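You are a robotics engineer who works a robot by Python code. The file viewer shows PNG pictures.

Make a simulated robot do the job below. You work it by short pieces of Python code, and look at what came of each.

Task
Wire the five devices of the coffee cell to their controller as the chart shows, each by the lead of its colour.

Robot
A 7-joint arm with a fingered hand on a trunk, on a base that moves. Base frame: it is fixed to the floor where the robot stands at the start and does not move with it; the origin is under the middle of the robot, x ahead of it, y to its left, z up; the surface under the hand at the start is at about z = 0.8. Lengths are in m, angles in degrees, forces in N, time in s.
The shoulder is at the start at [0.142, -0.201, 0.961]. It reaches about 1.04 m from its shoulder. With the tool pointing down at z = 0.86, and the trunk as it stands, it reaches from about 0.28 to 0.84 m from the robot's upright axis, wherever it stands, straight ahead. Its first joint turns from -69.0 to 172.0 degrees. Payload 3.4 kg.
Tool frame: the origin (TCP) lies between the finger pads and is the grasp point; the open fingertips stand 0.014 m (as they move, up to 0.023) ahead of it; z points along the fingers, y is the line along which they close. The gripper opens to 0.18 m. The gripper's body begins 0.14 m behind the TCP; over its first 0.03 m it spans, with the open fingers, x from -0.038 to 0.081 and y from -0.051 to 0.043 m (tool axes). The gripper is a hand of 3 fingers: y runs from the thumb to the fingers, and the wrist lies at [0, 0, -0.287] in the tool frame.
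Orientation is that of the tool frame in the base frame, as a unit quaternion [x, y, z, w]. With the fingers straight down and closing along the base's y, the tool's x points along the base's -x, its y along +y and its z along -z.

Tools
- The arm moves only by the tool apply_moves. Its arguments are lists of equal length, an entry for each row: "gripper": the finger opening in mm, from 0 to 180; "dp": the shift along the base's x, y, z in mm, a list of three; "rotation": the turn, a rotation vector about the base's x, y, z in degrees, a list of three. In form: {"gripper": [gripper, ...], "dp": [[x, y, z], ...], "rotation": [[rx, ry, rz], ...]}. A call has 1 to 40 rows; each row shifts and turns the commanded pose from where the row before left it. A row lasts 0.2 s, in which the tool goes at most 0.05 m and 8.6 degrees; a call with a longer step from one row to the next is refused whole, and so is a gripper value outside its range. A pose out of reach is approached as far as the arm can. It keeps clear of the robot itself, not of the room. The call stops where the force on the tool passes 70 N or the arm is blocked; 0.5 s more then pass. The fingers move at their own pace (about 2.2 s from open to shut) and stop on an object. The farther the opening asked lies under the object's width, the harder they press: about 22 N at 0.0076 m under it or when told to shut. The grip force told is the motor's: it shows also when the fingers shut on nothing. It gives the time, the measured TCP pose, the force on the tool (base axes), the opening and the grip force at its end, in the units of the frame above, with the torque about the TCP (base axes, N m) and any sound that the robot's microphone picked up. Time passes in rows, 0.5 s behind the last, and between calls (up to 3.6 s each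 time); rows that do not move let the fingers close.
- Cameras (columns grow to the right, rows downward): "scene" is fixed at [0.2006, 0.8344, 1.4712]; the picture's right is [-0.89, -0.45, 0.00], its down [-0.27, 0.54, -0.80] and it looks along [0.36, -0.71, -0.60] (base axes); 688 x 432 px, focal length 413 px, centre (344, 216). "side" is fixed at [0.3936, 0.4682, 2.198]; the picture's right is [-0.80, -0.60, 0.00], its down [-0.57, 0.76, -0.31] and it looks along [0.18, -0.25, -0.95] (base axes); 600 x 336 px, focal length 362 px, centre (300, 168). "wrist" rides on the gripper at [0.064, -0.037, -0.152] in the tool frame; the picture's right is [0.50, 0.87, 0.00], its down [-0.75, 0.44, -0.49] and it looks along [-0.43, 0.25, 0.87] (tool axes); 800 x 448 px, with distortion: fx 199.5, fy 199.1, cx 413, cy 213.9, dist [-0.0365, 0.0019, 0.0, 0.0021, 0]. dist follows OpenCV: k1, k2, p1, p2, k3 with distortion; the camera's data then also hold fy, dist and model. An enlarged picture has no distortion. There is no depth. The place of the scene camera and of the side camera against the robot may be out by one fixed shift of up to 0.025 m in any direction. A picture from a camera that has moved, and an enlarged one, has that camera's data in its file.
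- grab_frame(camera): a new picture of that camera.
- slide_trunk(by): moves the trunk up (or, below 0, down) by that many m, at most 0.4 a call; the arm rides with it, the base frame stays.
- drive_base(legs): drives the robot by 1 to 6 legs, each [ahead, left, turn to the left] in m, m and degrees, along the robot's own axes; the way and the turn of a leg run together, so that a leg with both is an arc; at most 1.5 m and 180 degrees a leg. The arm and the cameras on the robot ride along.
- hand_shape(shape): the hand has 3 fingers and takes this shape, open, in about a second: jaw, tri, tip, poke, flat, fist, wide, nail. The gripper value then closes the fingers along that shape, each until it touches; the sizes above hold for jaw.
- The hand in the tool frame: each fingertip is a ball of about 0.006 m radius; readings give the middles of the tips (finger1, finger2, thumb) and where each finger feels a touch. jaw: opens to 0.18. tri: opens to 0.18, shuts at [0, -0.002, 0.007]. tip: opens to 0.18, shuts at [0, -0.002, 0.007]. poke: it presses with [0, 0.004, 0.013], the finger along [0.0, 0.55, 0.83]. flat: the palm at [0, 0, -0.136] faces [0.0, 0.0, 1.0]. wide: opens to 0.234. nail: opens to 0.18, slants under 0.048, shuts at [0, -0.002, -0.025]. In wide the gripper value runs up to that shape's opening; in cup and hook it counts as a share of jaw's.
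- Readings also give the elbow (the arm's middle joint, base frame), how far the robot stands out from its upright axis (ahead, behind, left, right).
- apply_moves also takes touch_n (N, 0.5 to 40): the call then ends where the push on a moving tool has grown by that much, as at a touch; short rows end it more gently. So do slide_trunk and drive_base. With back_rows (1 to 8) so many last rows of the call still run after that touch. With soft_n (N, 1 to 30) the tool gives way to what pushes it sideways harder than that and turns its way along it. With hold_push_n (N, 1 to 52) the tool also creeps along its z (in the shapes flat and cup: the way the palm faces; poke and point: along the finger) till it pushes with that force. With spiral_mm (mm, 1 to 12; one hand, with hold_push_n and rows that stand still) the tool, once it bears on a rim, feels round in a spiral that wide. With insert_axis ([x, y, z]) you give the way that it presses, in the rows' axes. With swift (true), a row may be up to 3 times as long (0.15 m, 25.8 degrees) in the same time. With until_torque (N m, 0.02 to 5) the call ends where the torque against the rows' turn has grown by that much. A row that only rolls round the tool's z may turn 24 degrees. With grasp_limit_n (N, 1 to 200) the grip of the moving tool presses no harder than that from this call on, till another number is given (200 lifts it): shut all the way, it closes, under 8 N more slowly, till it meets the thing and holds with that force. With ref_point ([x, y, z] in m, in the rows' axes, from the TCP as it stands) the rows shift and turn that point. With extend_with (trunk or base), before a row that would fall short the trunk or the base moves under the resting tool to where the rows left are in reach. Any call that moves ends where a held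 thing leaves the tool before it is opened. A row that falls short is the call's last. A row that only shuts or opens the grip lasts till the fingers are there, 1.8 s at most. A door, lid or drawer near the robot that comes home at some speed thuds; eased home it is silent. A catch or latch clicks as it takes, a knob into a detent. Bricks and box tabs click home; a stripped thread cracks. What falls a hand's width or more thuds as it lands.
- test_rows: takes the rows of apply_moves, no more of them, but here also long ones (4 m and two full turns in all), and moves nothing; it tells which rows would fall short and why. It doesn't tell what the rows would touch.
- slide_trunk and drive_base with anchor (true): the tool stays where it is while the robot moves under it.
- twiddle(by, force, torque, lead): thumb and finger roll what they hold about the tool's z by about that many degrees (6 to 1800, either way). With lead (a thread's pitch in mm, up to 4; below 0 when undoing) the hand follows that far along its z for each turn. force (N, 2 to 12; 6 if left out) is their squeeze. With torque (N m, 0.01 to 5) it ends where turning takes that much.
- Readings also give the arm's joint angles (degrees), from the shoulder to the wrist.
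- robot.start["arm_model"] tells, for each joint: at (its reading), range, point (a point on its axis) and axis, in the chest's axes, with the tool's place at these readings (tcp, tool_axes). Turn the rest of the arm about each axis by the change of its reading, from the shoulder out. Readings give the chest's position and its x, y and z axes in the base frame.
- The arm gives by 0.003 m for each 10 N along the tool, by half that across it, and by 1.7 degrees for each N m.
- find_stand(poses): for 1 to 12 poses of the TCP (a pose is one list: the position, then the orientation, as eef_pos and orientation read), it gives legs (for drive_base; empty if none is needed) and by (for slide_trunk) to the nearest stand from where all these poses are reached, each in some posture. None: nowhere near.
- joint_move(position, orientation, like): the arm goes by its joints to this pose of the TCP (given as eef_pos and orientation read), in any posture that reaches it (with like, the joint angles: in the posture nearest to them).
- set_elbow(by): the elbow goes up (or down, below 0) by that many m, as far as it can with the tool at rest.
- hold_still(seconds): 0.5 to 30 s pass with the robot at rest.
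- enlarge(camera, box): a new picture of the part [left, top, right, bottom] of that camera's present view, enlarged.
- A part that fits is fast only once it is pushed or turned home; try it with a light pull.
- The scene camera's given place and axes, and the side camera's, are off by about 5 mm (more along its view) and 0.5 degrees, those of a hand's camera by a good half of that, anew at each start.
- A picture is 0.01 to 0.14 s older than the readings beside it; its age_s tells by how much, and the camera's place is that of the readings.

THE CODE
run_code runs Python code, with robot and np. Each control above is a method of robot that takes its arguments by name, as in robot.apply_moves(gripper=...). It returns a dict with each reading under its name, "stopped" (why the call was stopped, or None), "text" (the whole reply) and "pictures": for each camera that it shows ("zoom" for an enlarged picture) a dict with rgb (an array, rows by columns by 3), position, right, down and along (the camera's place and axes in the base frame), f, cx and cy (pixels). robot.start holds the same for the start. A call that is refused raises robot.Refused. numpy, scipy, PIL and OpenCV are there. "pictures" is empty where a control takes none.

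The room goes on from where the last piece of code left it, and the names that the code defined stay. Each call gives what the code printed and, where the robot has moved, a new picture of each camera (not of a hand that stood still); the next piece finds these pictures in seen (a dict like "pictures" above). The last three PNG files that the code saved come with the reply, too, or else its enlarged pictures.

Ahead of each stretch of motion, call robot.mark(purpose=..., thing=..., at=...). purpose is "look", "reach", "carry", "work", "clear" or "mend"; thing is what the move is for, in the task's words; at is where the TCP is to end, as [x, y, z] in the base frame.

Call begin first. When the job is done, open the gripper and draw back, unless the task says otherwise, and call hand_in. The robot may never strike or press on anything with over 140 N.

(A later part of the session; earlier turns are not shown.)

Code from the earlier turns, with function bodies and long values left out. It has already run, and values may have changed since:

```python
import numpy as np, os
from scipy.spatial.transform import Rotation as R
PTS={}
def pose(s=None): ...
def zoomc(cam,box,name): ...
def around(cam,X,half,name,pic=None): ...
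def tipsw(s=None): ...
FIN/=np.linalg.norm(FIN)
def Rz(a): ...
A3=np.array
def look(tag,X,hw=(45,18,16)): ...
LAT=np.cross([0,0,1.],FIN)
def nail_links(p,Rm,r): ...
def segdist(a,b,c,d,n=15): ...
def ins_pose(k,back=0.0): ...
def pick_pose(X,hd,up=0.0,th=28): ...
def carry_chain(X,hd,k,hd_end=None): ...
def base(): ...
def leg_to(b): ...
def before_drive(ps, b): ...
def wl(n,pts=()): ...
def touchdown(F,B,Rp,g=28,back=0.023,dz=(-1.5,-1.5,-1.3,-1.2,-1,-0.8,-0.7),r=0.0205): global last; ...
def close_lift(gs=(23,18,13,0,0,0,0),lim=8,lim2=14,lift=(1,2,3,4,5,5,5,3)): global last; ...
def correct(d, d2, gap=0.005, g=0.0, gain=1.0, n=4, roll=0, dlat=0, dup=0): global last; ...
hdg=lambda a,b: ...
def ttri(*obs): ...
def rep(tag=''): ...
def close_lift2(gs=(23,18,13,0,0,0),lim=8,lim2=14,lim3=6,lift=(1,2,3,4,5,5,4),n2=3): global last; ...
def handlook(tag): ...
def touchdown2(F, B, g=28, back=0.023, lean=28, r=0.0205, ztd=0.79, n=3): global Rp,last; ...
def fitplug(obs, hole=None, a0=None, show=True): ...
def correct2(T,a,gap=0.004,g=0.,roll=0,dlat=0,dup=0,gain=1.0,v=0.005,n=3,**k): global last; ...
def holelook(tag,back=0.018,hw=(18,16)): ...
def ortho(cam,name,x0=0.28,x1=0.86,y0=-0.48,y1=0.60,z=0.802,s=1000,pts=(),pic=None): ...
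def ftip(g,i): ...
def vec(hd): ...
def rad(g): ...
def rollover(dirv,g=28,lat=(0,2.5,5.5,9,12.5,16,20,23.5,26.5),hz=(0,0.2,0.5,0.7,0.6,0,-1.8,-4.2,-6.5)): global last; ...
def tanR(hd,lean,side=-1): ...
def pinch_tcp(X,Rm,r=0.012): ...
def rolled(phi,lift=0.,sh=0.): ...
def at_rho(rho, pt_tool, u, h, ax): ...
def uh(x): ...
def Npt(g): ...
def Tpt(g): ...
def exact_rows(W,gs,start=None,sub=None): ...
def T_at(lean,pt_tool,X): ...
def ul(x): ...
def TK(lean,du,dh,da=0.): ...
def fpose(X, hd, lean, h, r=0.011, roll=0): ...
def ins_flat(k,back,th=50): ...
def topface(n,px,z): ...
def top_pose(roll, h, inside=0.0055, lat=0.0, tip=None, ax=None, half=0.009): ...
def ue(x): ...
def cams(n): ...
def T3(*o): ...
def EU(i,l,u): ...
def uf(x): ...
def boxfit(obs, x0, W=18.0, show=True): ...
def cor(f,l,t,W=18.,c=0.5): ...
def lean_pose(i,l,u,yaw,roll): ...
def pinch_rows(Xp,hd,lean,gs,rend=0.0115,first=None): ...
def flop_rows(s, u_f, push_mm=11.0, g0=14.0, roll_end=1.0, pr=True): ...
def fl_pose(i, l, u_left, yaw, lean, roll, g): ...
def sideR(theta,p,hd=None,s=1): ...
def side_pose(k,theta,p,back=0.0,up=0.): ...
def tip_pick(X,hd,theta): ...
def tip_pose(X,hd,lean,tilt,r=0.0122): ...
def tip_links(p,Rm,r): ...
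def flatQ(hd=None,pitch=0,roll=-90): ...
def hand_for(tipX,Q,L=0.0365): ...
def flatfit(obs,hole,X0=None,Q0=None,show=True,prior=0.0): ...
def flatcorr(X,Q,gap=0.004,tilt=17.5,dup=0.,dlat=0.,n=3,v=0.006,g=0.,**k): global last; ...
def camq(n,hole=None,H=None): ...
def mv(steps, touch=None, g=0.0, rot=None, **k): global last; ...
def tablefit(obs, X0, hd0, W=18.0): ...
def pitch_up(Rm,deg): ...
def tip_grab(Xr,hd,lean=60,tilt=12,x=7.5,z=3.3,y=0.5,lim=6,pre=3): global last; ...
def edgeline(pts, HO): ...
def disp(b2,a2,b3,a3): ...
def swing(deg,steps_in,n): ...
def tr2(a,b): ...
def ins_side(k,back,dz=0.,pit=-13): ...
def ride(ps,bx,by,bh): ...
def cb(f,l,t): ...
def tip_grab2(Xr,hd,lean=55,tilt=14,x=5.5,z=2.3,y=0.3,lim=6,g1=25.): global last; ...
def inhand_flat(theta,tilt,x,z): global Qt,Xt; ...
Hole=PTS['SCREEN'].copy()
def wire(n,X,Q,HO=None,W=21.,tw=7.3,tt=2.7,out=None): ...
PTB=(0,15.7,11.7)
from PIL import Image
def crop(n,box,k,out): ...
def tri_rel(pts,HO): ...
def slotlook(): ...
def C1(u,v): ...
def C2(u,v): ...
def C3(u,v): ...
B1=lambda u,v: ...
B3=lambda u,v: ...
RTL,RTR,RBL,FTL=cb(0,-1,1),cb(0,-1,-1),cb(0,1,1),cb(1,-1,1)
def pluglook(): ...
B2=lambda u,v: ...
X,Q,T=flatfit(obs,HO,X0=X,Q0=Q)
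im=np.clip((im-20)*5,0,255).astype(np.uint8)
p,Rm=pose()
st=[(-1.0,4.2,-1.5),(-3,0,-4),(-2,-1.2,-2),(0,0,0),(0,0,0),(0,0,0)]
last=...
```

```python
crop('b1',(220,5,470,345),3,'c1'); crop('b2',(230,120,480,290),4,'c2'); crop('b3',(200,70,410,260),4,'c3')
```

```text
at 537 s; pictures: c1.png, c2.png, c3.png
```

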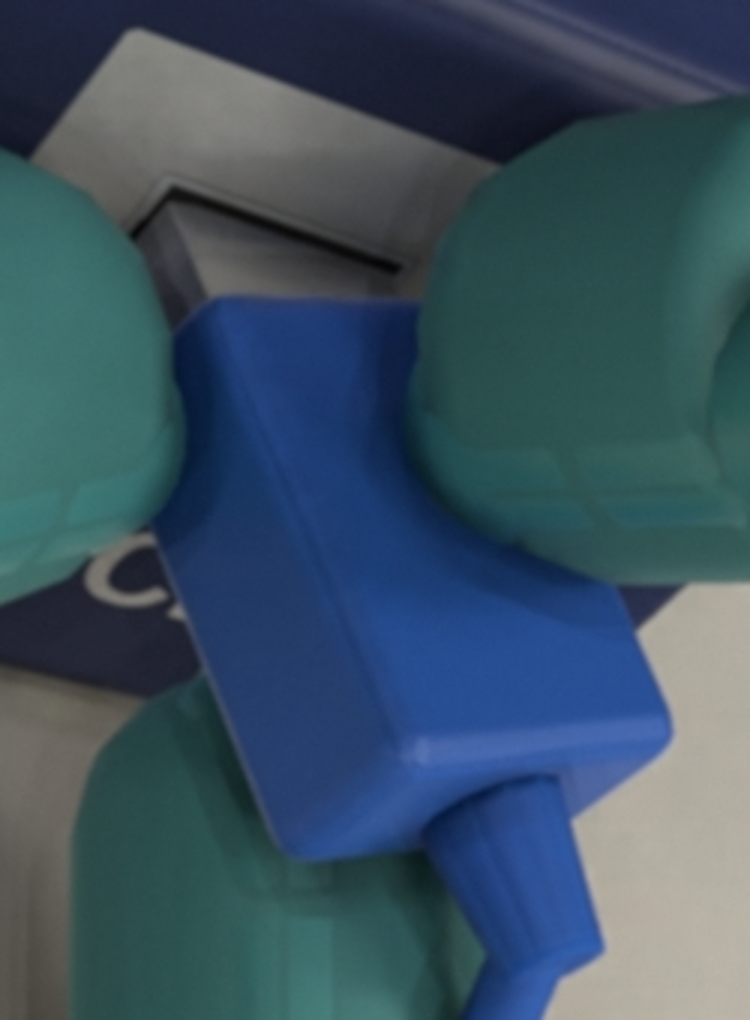

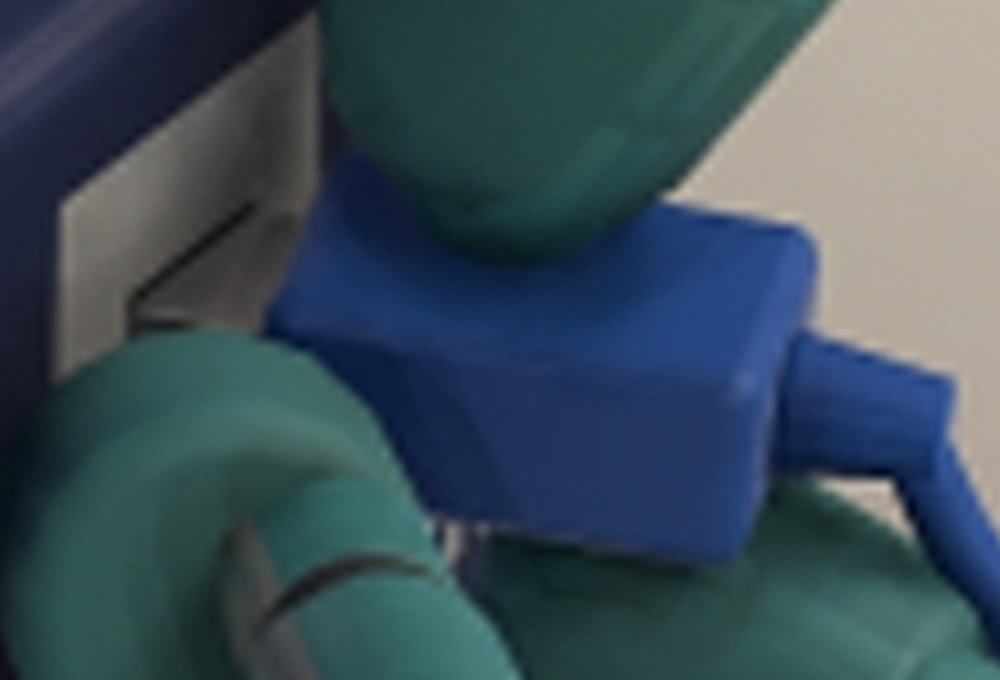

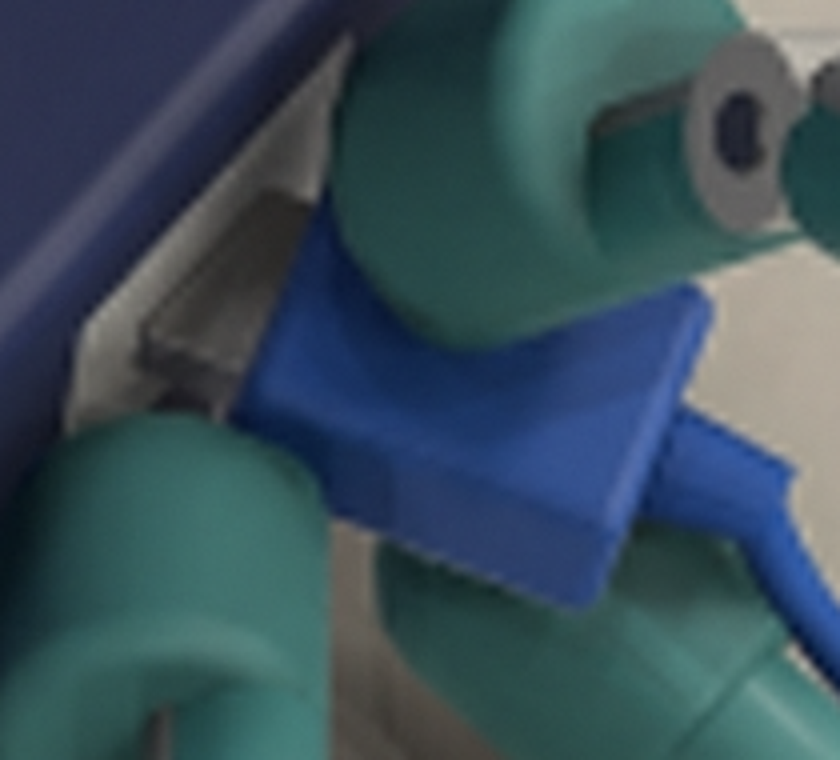

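```python
B1=lambda u,v:('b1',220+u/3,5+v/3); B2=lambda u,v:('b2',230+u/4,120+v/4); B3=lambda u,v:('b3',200+u/4,70+v/4)
HO={'b1':B1(135,26)[1:]+(PTB,),'b2':B2(62,207)[1:]+(PTB,),'b3':B3(82,325)[1:]+(PTB,)}
obs=[B1(412,752)+(RTL,),B1(667,728)+(RTR,),B1(290,852)+(RBL,),B1(220,302)+(FTL,),
     B2(742,382)+(RTL,),B2(810,240)+(RTR,),B2(728,560)+(RBL,),B2(277,318)+(FTL,),
     B3(612,528)+(RTL,),B3(707,297)+(RTR,),B3(585,603)+(RBL,),B3(250,388)+(FTL,)]
X,Q,T=flatfit(obs,HO,X0=X,Q0=Q)
def report(X,Q):
    p,Rm=pose()
    for t in tipsw(): print((Q.T@(t-X)*1000).round(1))
    for m in [(36,0,7),(36,0,-7)]:
        d=X+Q@A3(m)/1000-Hole; print('corner',(A3([d@FIN,d@LAT,d[2]])*1000).round(1))
    x=Rm[:,0]; print('tilt',np.degrees(np.arctan2(x@FIN,x[2])).round(1),'tool z',Rm[:,2].round(2))
report(X,Q)
print('tongue TL at plate'); tri_rel([B1(172,203),B2(138,312),B3(152,337)],HO)
print('slot TL'); tri_rel([B1(173,186),B2(130,303),B3(143,335)],HO)
print('slot TR'); tri_rel([B1(403,266),B2(255,205),B3(268,195)],HO)
```

```text
tip in,left,up [3.1 1.2 0. ] yaw 17.4 pitch 4.0 roll -89.4 rms 0.3 | moved in hand [ 0.9 -3.1 -0.4] [-0.7 -2.9  4.6]
res [0.7 0.2 1.2 0.3 0.8 0.4 0.6 0.5 0.1 0.3 0.  0.4]
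[ 14.6 -11.6  -0.1]
[7.6 9.  4.5]
[21.5  1.6 18.1]
corner [0.6 7.7 0.1]
corner [ 4.7 -5.7 -0.1]
tilt 17.7 tool z [ 0.86 -0.42 -0.29]
tongue TL at plate
in,left,up [-1.   7.9  2.6] res [0.08, 0.32, 0.25]
slot TL
in,left,up [-0.7  8.5  3.4] res [0.18, 0.25, 0.2]
slot TR
in,left,up [-0.7 -6.3  3.3] res [0.71, 0.35, 0.52]
at 537 s; pictures: none, as the robot has not moved
```

```python
p,Rm=pose()
piv=Hole+FIN*0.0015-LAT*0.0064
for yaw in (0,-12,-17):
    dR=Rz(yaw)@R.from_rotvec(Q[:,2]*np.radians(4.0 if yaw else 0)).as_matrix()
    pn=piv+dR@(p-piv); Rn=dR@Rm
    try:
        L=tip_links(pn,Rn)
        print(yaw,[ (A3([(x-Hole)@FIN,(x-Hole)@LAT,x[2]-0.8])*1000).round(0).tolist() for x in np.array(L).reshape(-1,3)])
    except Exception as e: print(e)
print((PTS['RELAY']-Hole)@FIN,(PTS['RELAY']-Hole)@LAT)
```

```text
tip_links() missing 1 required positional argument: 'r'
tip_links() missing 1 required positional argument: 'r'
tip_links() missing 1 required positional argument: 'r'
-0.0004918723186867747 0.12140394637951915
at 537 s; pictures: none, as the robot has not moved
```

```python
def links_rel(pn,Rn,r=0.013):
    L=tip_links(pn,Rn,r)
    for nm,f in zip(('f1','f2','th'),L): print('  ',nm,[(A3([(x-Hole)@FIN,(x-Hole)@LAT,x[2]-0.8])*1000).round(0).tolist() for x in f])
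for yaw in (0,-12,-17):
    dR=Rz(yaw)@R.from_rotvec(Q[:,2]*np.radians(4.0 if yaw else 0)).as_matrix()
    pn=piv+dR@(p-piv); Rn=dR@Rm; print(yaw); links_rel(pn,Rn)
```

```text
0
   f1 [[-21.0, -5.0, 49.0], [-36.0, -12.0, 81.0], [-79.0, -1.0, 112.0]]
   f2 [[-28.0, -4.0, 27.0], [-59.0, -10.0, 10.0], [-111.0, 1.0, 10.0]]
   th [[-17.0, 13.0, 36.0], [-24.0, 49.0, 39.0], [-60.0, 86.0, 52.0]]
-12
   f1 [[-20.0, -0.0, 50.0], [-34.0, -3.0, 83.0], [-71.0, 16.0, 117.0]]
   f2 [[-28.0, 2.0, 29.0], [-60.0, 2.0, 14.0], [-109.0, 24.0, 17.0]]
   th [[-13.0, 17.0, 37.0], [-12.0, 53.0, 40.0], [-39.0, 96.0, 54.0]]
-17
   f1 [[-19.0, 2.0, 50.0], [-33.0, -0.0, 83.0], [-69.0, 22.0, 117.0]]
   f2 [[-27.0, 4.0, 29.0], [-59.0, 8.0, 14.0], [-106.0, 34.0, 17.0]]
   th [[-11.0, 18.0, 37.0], [-6.0, 54.0, 40.0], [-30.0, 100.0, 54.0]]
at 537 s; pictures: none, as the robot has not moved
```

```python
robot.mark(purpose="work", thing="blue lead's plug into the ORDER SCREEN socket", at=[float(v) for v in pose()[0]+FIN*0.005+LAT*0.008])
p,Rm=pose(); ref=[float(v) for v in (piv-p)]
dR=Rz(-10.5)@R.from_rotvec(Q[:,2]*np.radians(3.0)).as_matrix(); rv=R.from_matrix(dR).as_rotvec(degrees=True)
steps=[(0.1,0.2,0.1),(0.2,0.2,0.1),(0.2,0.1,0),(0.2,0.1,0),(0.3,0,0),(0.5,0.9,0.1),(0.6,1.1,0.1),(0.6,1.0,0),(0.6,0,0),(0,0,0),(0,0,0)]
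rot=[list(rv*0.2)]*5+[[0,0,0]]*6
mv(steps,5,rot=rot,ref_point=ref,grasp_limit_n=4.5)
def pluglook():
    zoomc('wrist',[375,165,475,245],'b1')
    around('scene',Hole-FIN*0.018,8,'b2'); around('side',Hole-FIN*0.018,6,'b3')
    crop('b1',(220,5,470,345),3,'c1'); crop('b2',(230,120,480,290),4,'c2'); crop('b3',(200,70,410,260),4,'c3')
pluglook()
```

```text
moved in,left,up [ 2.7  7.6 -0.2] F [-3.7, -0.1, 1.1] | None | ['mean force: [-3.21, -0.05, 0.99]', 'grasp_force: 4.5', 'fingertips: [[0.0128, 0.0069, 0.0066], [-0.0099, 0.004, 0.0068], [-0.0001, -0.0108, 0.0057]]', 'touch: [[0.0079, 0.0069, 0.0081], [-0.0059, 0.0039, 0.0051], [0.0018, -0.0075, 0.0091]]']
at 539 s; pictures: scene, wrist, side, c1.png, c2.png, c3.png
```

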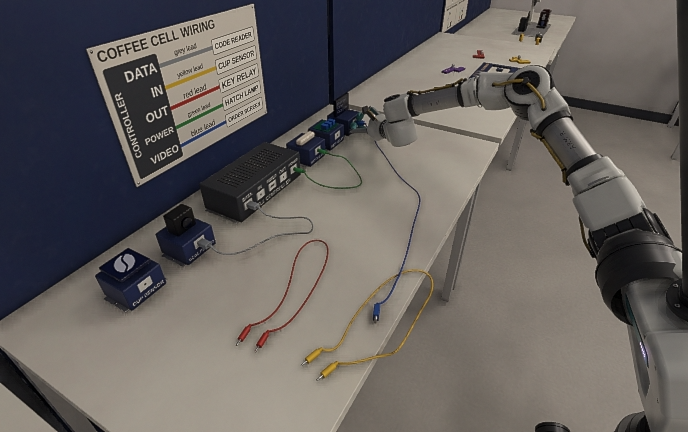

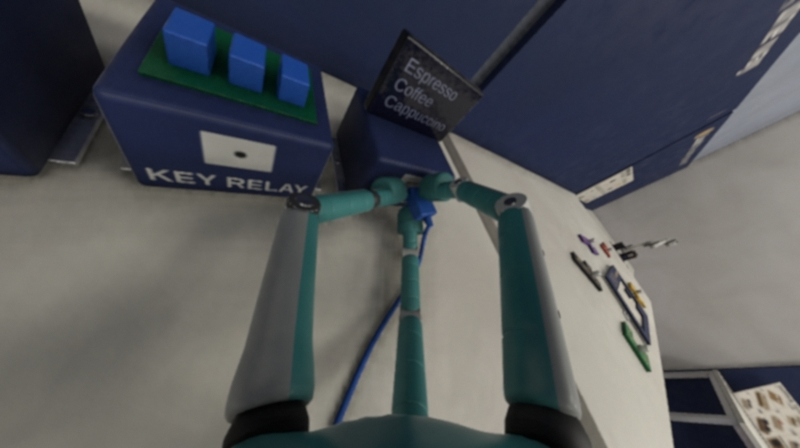

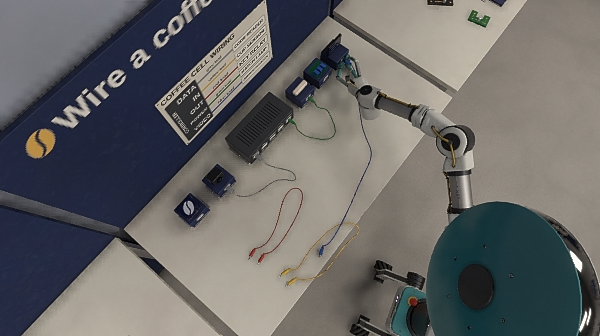

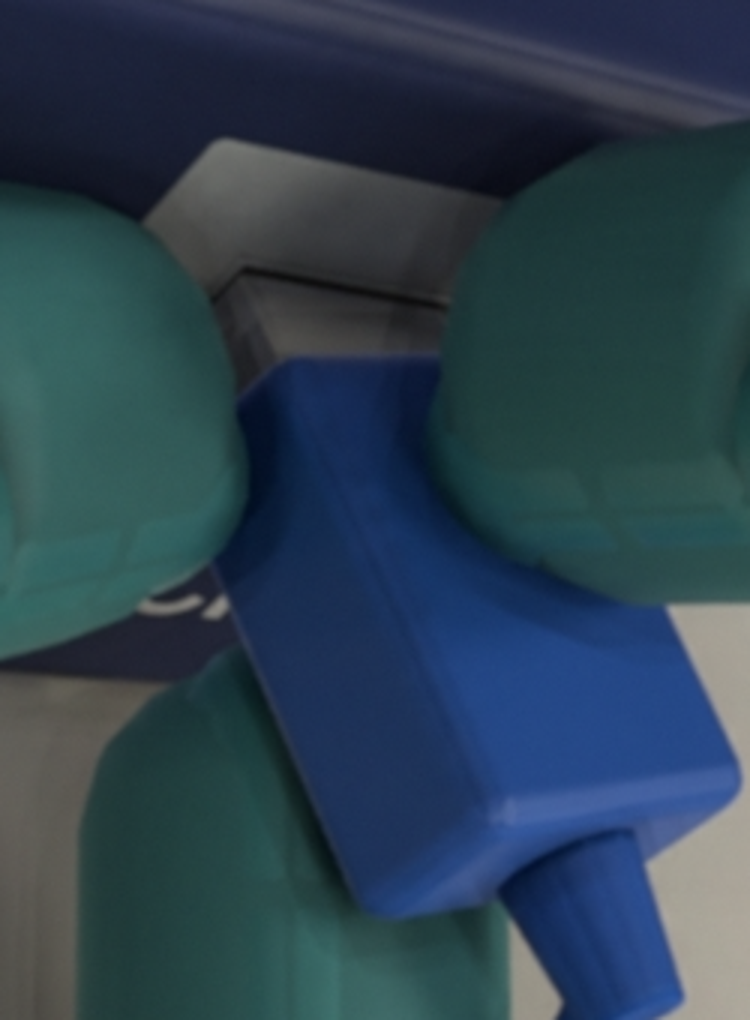

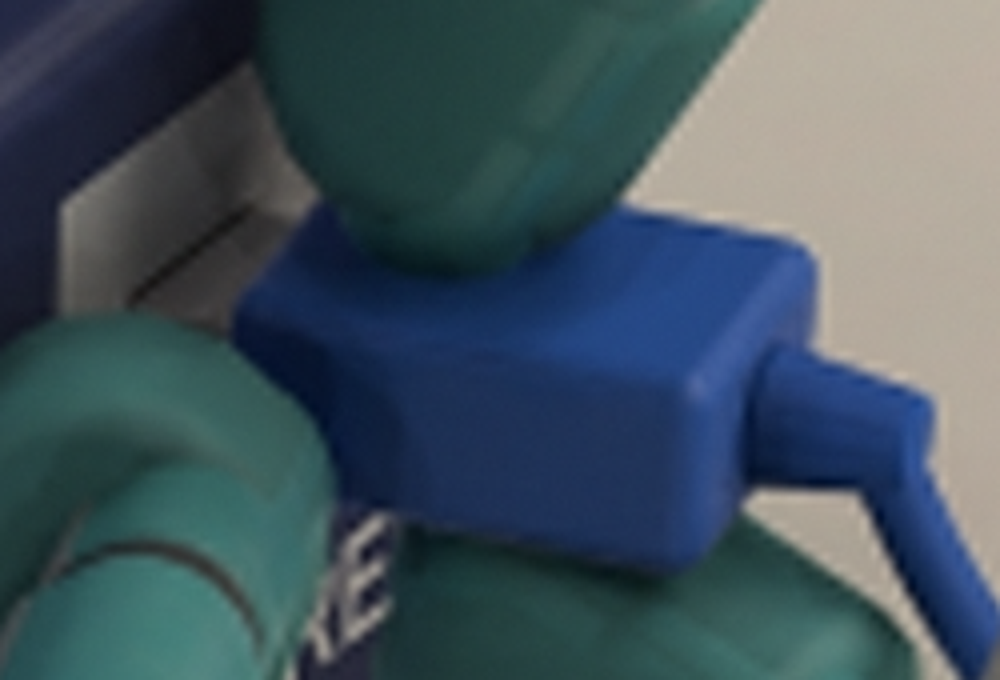

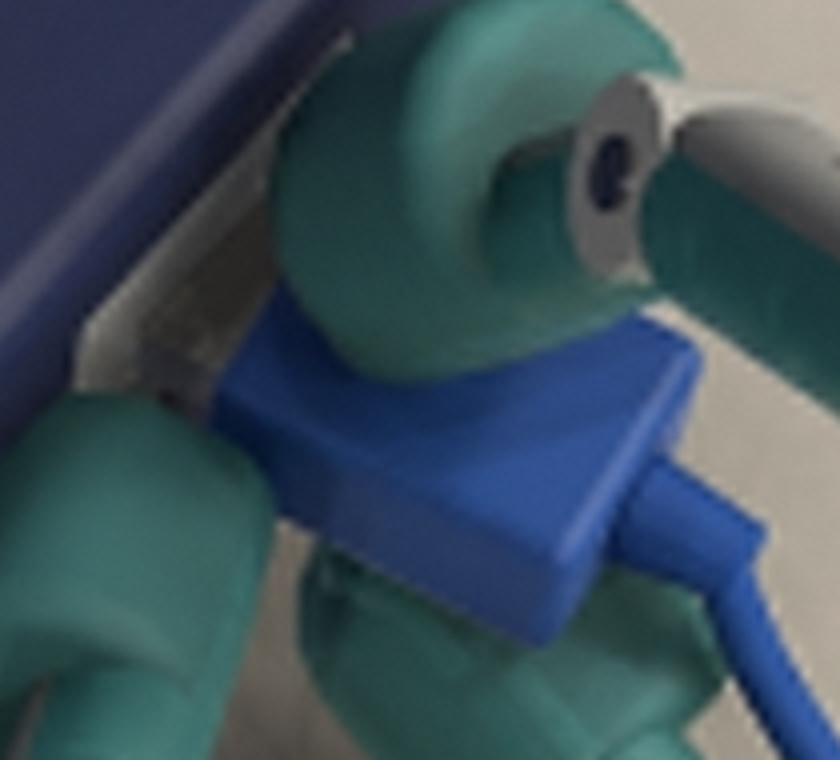

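```python
HO={'b1':B1(222,136)[1:]+(PTB,),'b2':B2(62,207)[1:]+(PTB,),'b3':B3(82,325)[1:]+(PTB,)}
obs=[B1(502,812)+(RTL,),B1(735,778)+(RTR,),B1(378,910)+(RBL,),B1(290,363)+(FTL,),
     B2(697,385)+(RTL,),B2(810,255)+(RTR,),B2(682,566)+(RBL,),B2(245,312)+(FTL,),
     B3(562,560)+(RTL,),B3(697,352)+(RTR,),B3(545,640)+(RBL,),B3(225,380)+(FTL,)]
X,Q,T=flatfit(obs,HO,X0=X,Q0=Q); report(X,Q); links_rel(*pose(),0.012)
```

```text
tip in,left,up [3.  1.2 0.3] yaw 8.9 pitch 1.5 roll -87.9 rms 0.3 | moved in hand [-1.2  5.4  1.9] [ 1.   2.8 -8.4]
res [0.6 0.2 1.1 0.2 0.6 0.5 0.7 0.3 0.2 0.3 0.2 0.6]
[ 15.8 -10.8   3. ]
[ 9.9 11.   7. ]
[22.3  4.1 17.8]
corner [1.4 8.1 0.5]
corner [ 3.6 -5.7  0. ]
tilt 19.8 tool z [ 0.75 -0.58 -0.32]
   f1 [[-20.0, 2.0, 48.0], [-34.0, -1.0, 80.0], [-73.0, 17.0, 114.0]]
   f2 [[-27.0, 4.0, 28.0], [-59.0, 4.0, 12.0], [-109.0, 24.0, 14.0]]
   th [[-14.0, 18.0, 36.0], [-13.0, 54.0, 38.0], [-41.0, 98.0, 51.0]]
at 539 s; pictures: none, as the robot has not moved
```

```python
p,Rm=pose(); tw=tipsw(); pc=(tw[0]+tw[1])/2; ref=[float(v) for v in (pc-p)]
n=6
steps=[(0.05,0.65,0.05)]*n+[(0,0,0),(0,0,0)]
rot=[[0,0,18/n]]*n+[[0,0,0]]*2
t=robot.test_rows(gripper=[10.]*len(steps),dp=[list(FIN*a+LAT*b+A3([0,0,c])) for a,b,c in steps],rotation=rot); print(t['text'][:300])
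mv(steps,6,g=10.,rot=rot,ref_point=ref,grasp_limit_n=4.5)
pluglook()
```

```text
every row is in reach
fingertips at the last pose, as now bent (base frame): [[0.768, -0.382, 0.85], [0.761, -0.381, 0.829], [0.768, -0.365, 0.837]]
moved in,left,up [0.3 1.9 2.1] F [-2.4, -3.3, 0.2] | None | ['mean force: [-1.7, -2.36, 1.43]', 'grasp_force: 4.4', 'fingertips: [[0.0121, 0.008, 0.0063], [-0.0101, 0.0032, 0.0069], [0.0006, -0.0082, 0.005]]', 'touch: [[0.0083, 0.0065, 0.0077], [-0.0046, 0.0034, 0.0059], -]']
at 541 s; pictures: scene, wrist, side, c1.png, c2.png, c3.png
```

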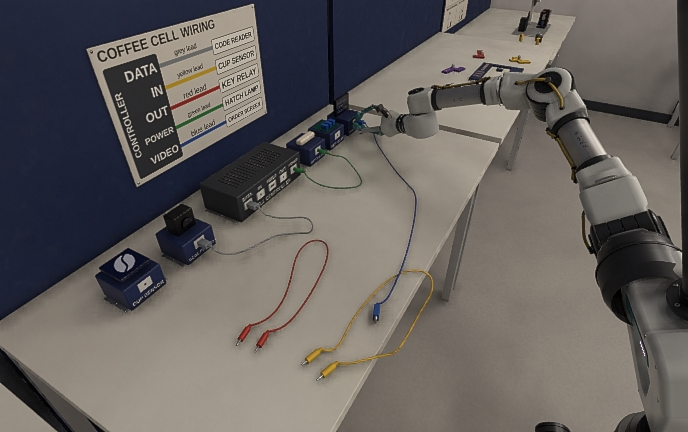

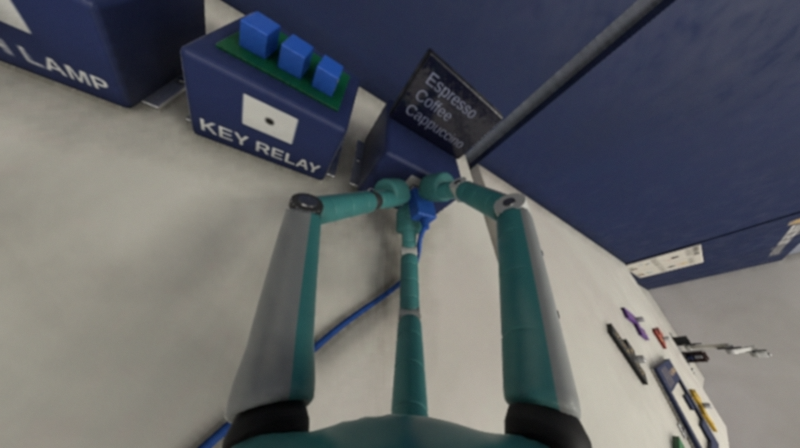

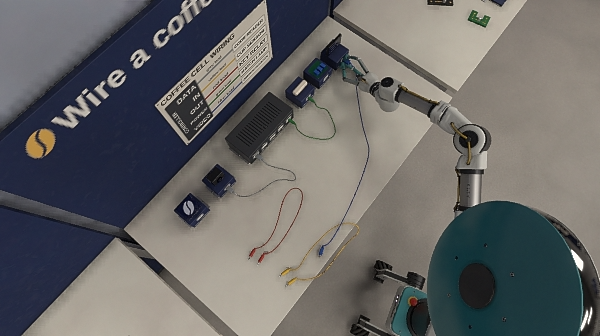

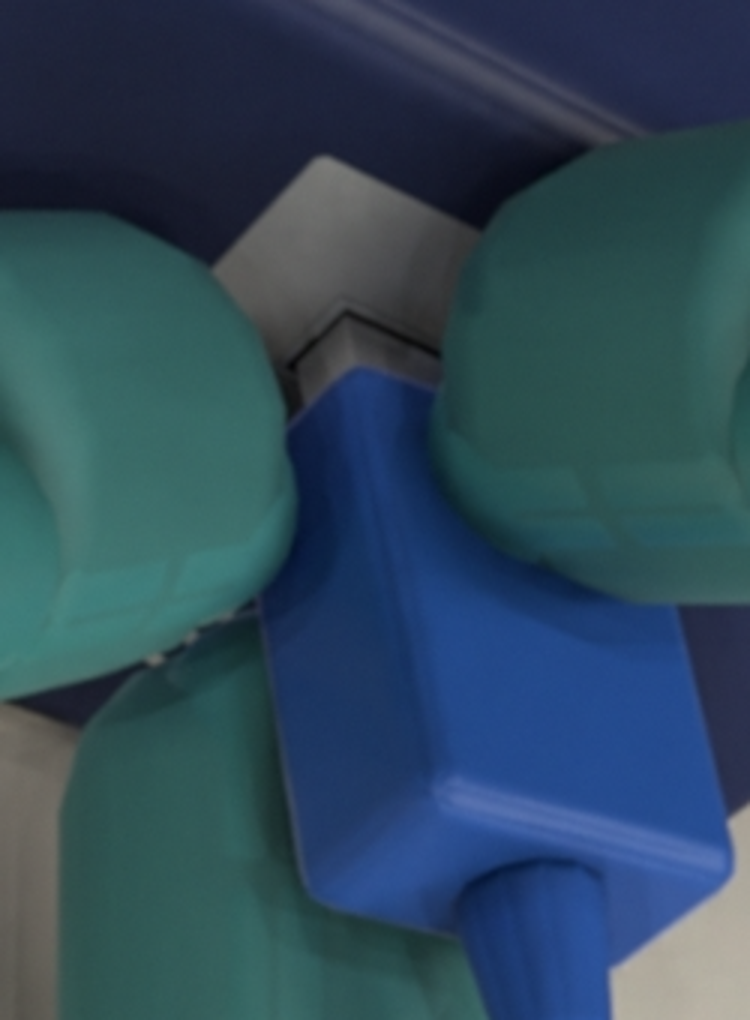

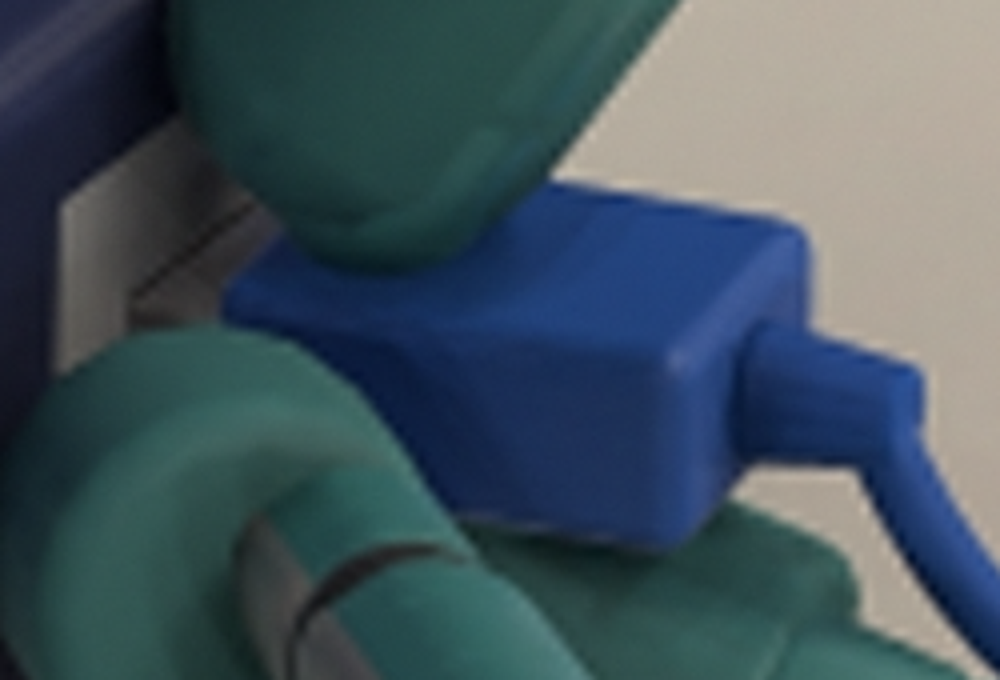

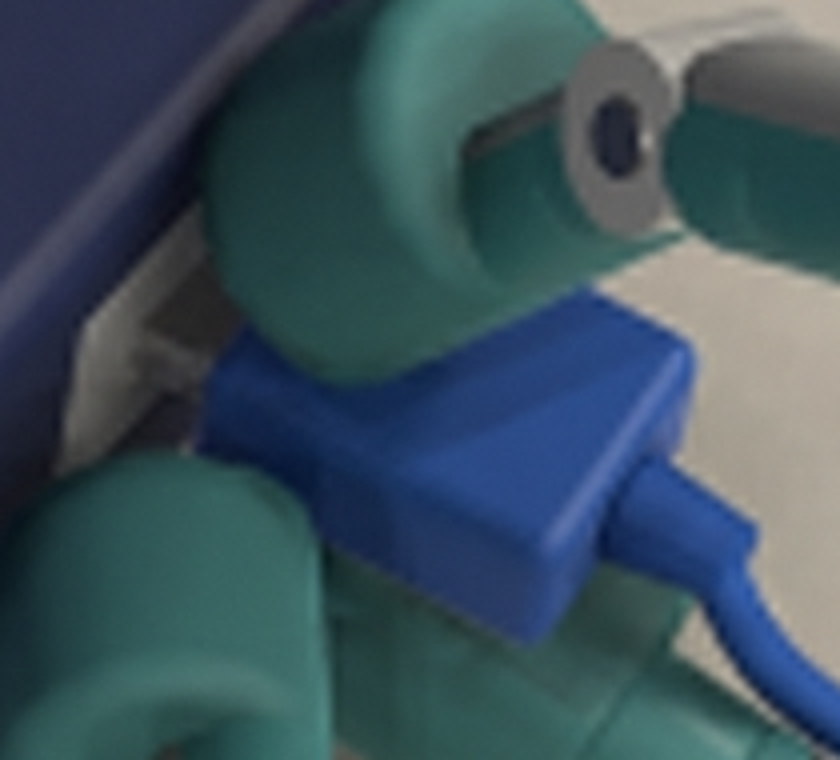

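```python
HO={'b1':B1(322,152)[1:]+(PTB,),'b2':B2(62,207)[1:]+(PTB,),'b3':B3(82,325)[1:]+(PTB,)}
obs=[B1(447,790)+(RTL,),B1(728,865)+(RTR,),B1(313,897)+(RBL,),B1(360,372)+(FTL,),
     B2(678,362)+(RTL,),B2(800,230)+(RTR,),B2(670,543)+(RBL,),B2(230,302)+(FTL,),
     B3(547,545)+(RTL,),B3(690,352)+(RTR,),B3(535,636)+(RBL,),B3(208,378)+(FTL,)]
X,Q,T=flatfit(obs,HO,X0=X,Q0=Q); report(X,Q); links_rel(*pose(),0.012)
```

```text
tip in,left,up [3.5 1.1 0.2] yaw 7.6 pitch -0.8 roll -87.9 rms 0.37 | moved in hand [0.4 0.7 1.4] [-0.2  2.2 -1.3]
res [0.6 0.1 1.5 0.4 0.7 0.8 0.6 0.3 0.4 0.8 0.2 0.6]
[ 17.6 -11.6   5.6]
[12.5 10.2  9.1]
[18.8  1.4 20.6]
corner [2.1 8.  0.5]
corner [ 3.9 -5.9  0. ]
tilt 20.3 tool z [ 0.89 -0.32 -0.32]
   f1 [[-17.0, 6.0, 50.0], [-30.0, -2.0, 83.0], [-72.0, 4.0, 116.0]]
   f2 [[-24.0, 5.0, 30.0], [-55.0, -5.0, 14.0], [-109.0, -1.0, 16.0]]
   th [[-16.0, 23.0, 38.0], [-27.0, 57.0, 40.0], [-67.0, 90.0, 54.0]]
at 541 s; pictures: none, as the robot has not moved
```

```python
def repinch(X,Q,mid=(9.5,0,2.5),dyaw=8.,dtilt=0.,gopen=19.,gshut=9.,lim=4.5,n=2,r=0.0128):
    global last
    p,Rm=pose(); Rn=Rz(dyaw)@R.from_rotvec(LAT*np.radians(dtilt)).as_matrix()@Rm
    pn=X+Q@A3(mid)/1000-Rn@A3([0,0.5*r,0.0065])
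    d=(pn-p)*1000; print('shift in,left,up',A3([d@FIN,d@LAT,d[2]]).round(1))
    rv=R.from_matrix(Rn@Rm.T).as_rotvec(degrees=True)
    dp=[[0,0,0]]+[list(d/n)]*n+[[0,0,0]]*3; ro=[[0,0,0]]+[list(rv/n)]*n+[[0,0,0]]*3
    last=robot.apply_moves(gripper=[gopen]*(n+1)+[gshut]*3,dp=dp,rotation=ro,grasp_limit_n=lim); rep()
robot.mark(purpose="mend", thing="blue lead's plug (pinch it anew at the ORDER SCREEN socket)", at=[float(v) for v in pose()[0]-FIN*0.006-LAT*0.005])
repinch(X,Q,mid=(9.5,0.3,2.0),dyaw=7.,dtilt=-1.5)
pluglook()
```

```text
shift in,left,up [-5.2 -5.8 -0.4]
 None [0.7526, -0.3804, 0.8395] [-0.2, -0.2, 0.1] ['clock: 544.2', 'opening: 0.0114', 'grasp_force: 4.1', 'fingertips: [[0.0124, 0.0049, 0.0068], [-0.0098, 0.004, 0.0066], [0.0004, -0.0075, 0.0061]]', 'touch: [[0.008, 0.0053, 0.0076], [-0.0059, 0.0041, 0.006], [-0.0002, -0.0032, 0.0069]]']
at 544 s; pictures: scene, wrist, side, c1.png, c2.png, c3.png
```

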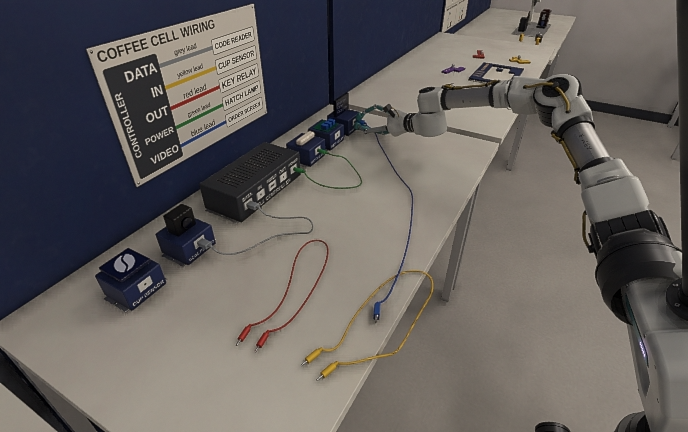

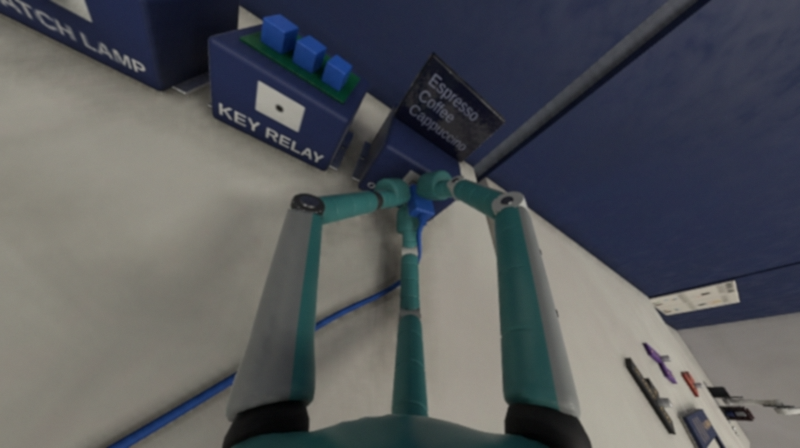

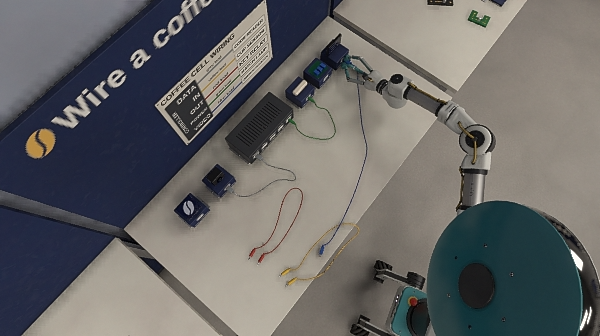

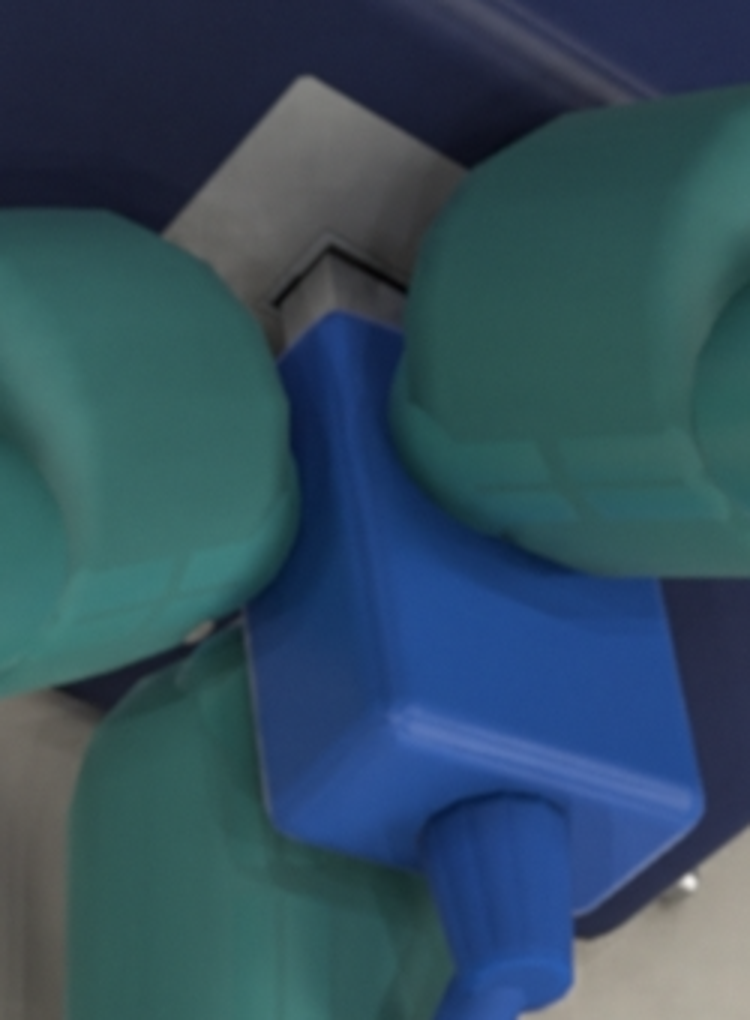

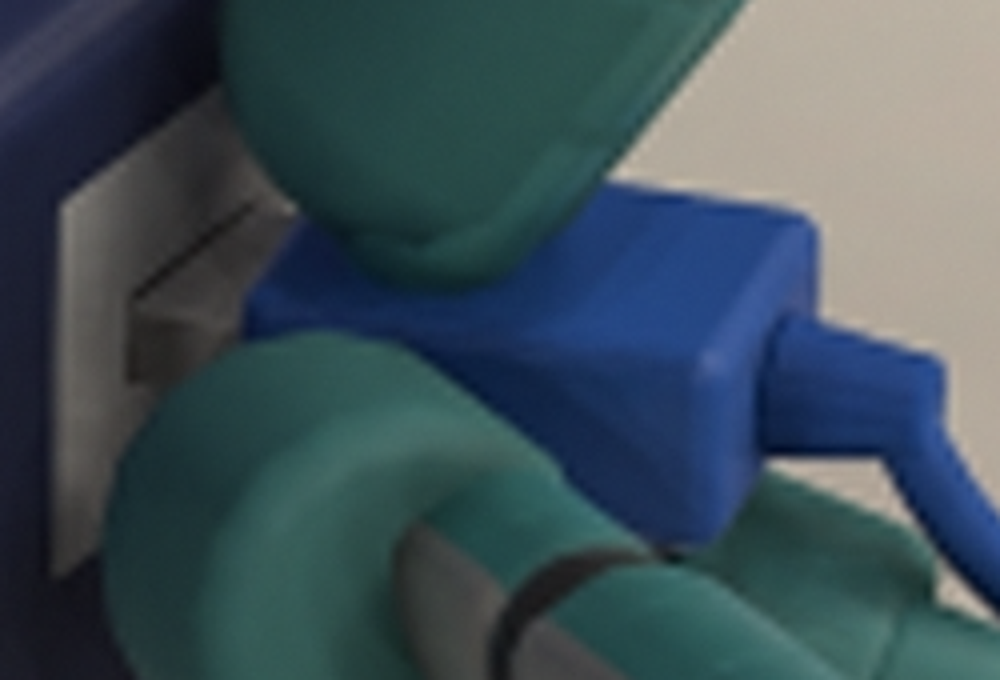

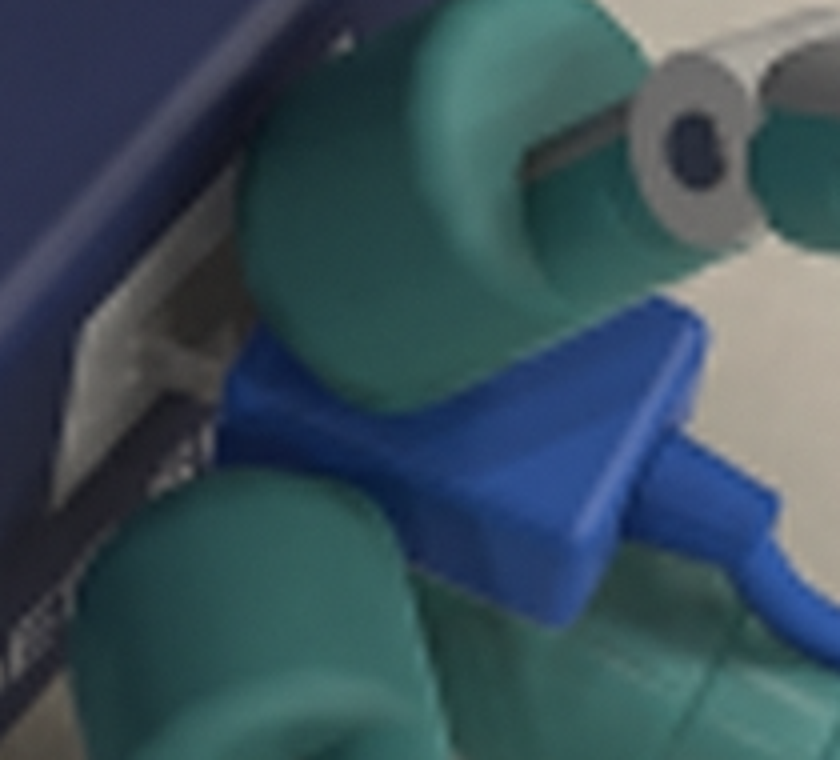

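```python
HO={'b1':B1(305,71)[1:]+(PTB,),'b2':B2(62,207)[1:]+(PTB,),'b3':B3(82,325)[1:]+(PTB,)}
obs=[B1(402,718)+(RTL,),B1(699,803)+(RTR,),B1(278,827)+(RBL,),B1(337,318)+(FTL,),
     B2(712,360)+(RTL,),B2(812,222)+(RTR,),B2(704,540)+(RBL,),B2(253,305)+(FTL,),
     B3(577,533)+(RTL,),B3(704,332)+(RTR,),B3(562,621)+(RBL,),B3(232,381)+(FTL,)]
X,Q,T=flatfit(obs,HO,X0=X,Q0=Q); report(X,Q); links_rel(*pose(),0.012)
zoomc('wrist',[398,168,428,188],'a1')
```

```text
tip in,left,up [3.1 0.9 0.2] yaw 11.2 pitch 0.2 roll -89.2 rms 0.36 | moved in hand [-0.1 -2.5 -0.6] [-1.1 -1.1  3.7]
res [0.5 0.3 1.4 0.2 0.8 0.6 0.4 0.4 0.5 1.  0.2 0.3]
[ 15.6 -10.6   6.5]
[ 8.5 10.4  6.9]
[15.1  2.3 18.1]
corner [1.2 7.7 0.3]
corner [ 4.  -6.1  0.1]
tilt 18.4 tool z [ 0.93 -0.21 -0.3 ]
   f1 [[-21.0, 2.0, 49.0], [-34.0, -7.0, 81.0], [-77.0, -7.0, 113.0]]
   f2 [[-28.0, 1.0, 29.0], [-57.0, -13.0, 12.0], [-110.0, -15.0, 12.0]]
   th [[-22.0, 19.0, 37.0], [-36.0, 52.0, 39.0], [-81.0, 80.0, 51.0]]
at 544 s; pictures: a1.png
```

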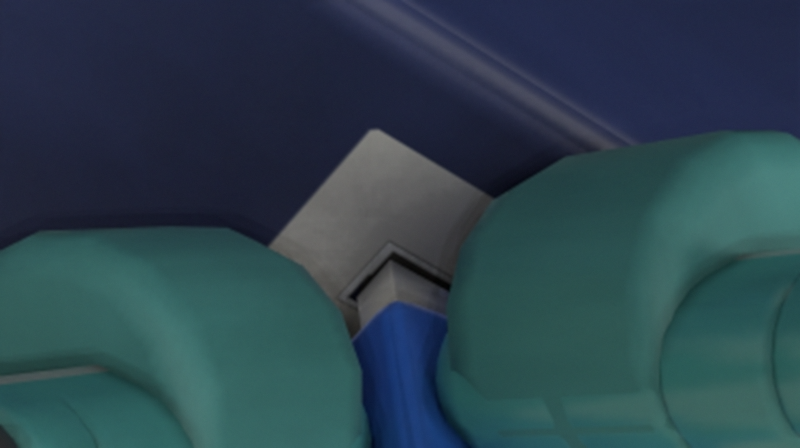

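```python
robot.mark(purpose="work", thing="blue lead's plug into the ORDER SCREEN socket", at=[float(v) for v in pose()[0]+FIN*0.004+LAT*0.006])
p,Rm=pose(); piv=Hole+FIN*0.002+LAT*0.000; ref=[float(v) for v in (piv-p)]
dR=Rz(-11.5)@R.from_rotvec(FIN*np.radians(-0.8)).as_matrix(); rv=R.from_matrix(dR).as_rotvec(degrees=True)
mv([(0,0,0)]*5+[(0,0,0)]*2,5,g=9.,rot=[list(rv*0.2)]*5+[[0,0,0]]*2,ref_point=ref,grasp_limit_n=4.5)
mv([(0.8,0,0)]*6,3.5,g=9.,grasp_limit_n=6)
pluglook()
```

```text
moved in,left,up [ 1.5  5.3 -0.5] F [-2.3, -1.4, 2.0] | None | ['mean force: [-2.05, -1.59, 1.77]', 'grasp_force: 4.7', 'fingertips: [[0.0126, 0.0056, 0.0072], [-0.0098, 0.004, 0.0066], [0.0, -0.0069, 0.005]]', 'touch: [[0.0084, 0.005, 0.0096], [-0.0066, 0.0049, 0.0063], [0.0001, -0.0018, 0.0065]]']
moved in,left,up [0.8 1.7 2.2] F [-3.8, -0.6, 1.4] | stopped in row 5: the force on the tool changed by as much as was asked; the commanded pose now lies on the row's line, as far along as the tool got | ['grasp_force: 6.1', 'fingertips: [[0.0105, 0.0061, 0.0072], [-0.0097, 0.0015, 0.0072], [-0.0009, -0.0059, 0.0053]]', 'touch: [[0.0079, 0.0052, 0.0088], [-0.0053, 0.0027, 0.0065], [-0.0003, -0.002, 0.0066]]']
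at 547 s; pictures: scene, wrist, side, c1.png, c2.png, c3.png
```

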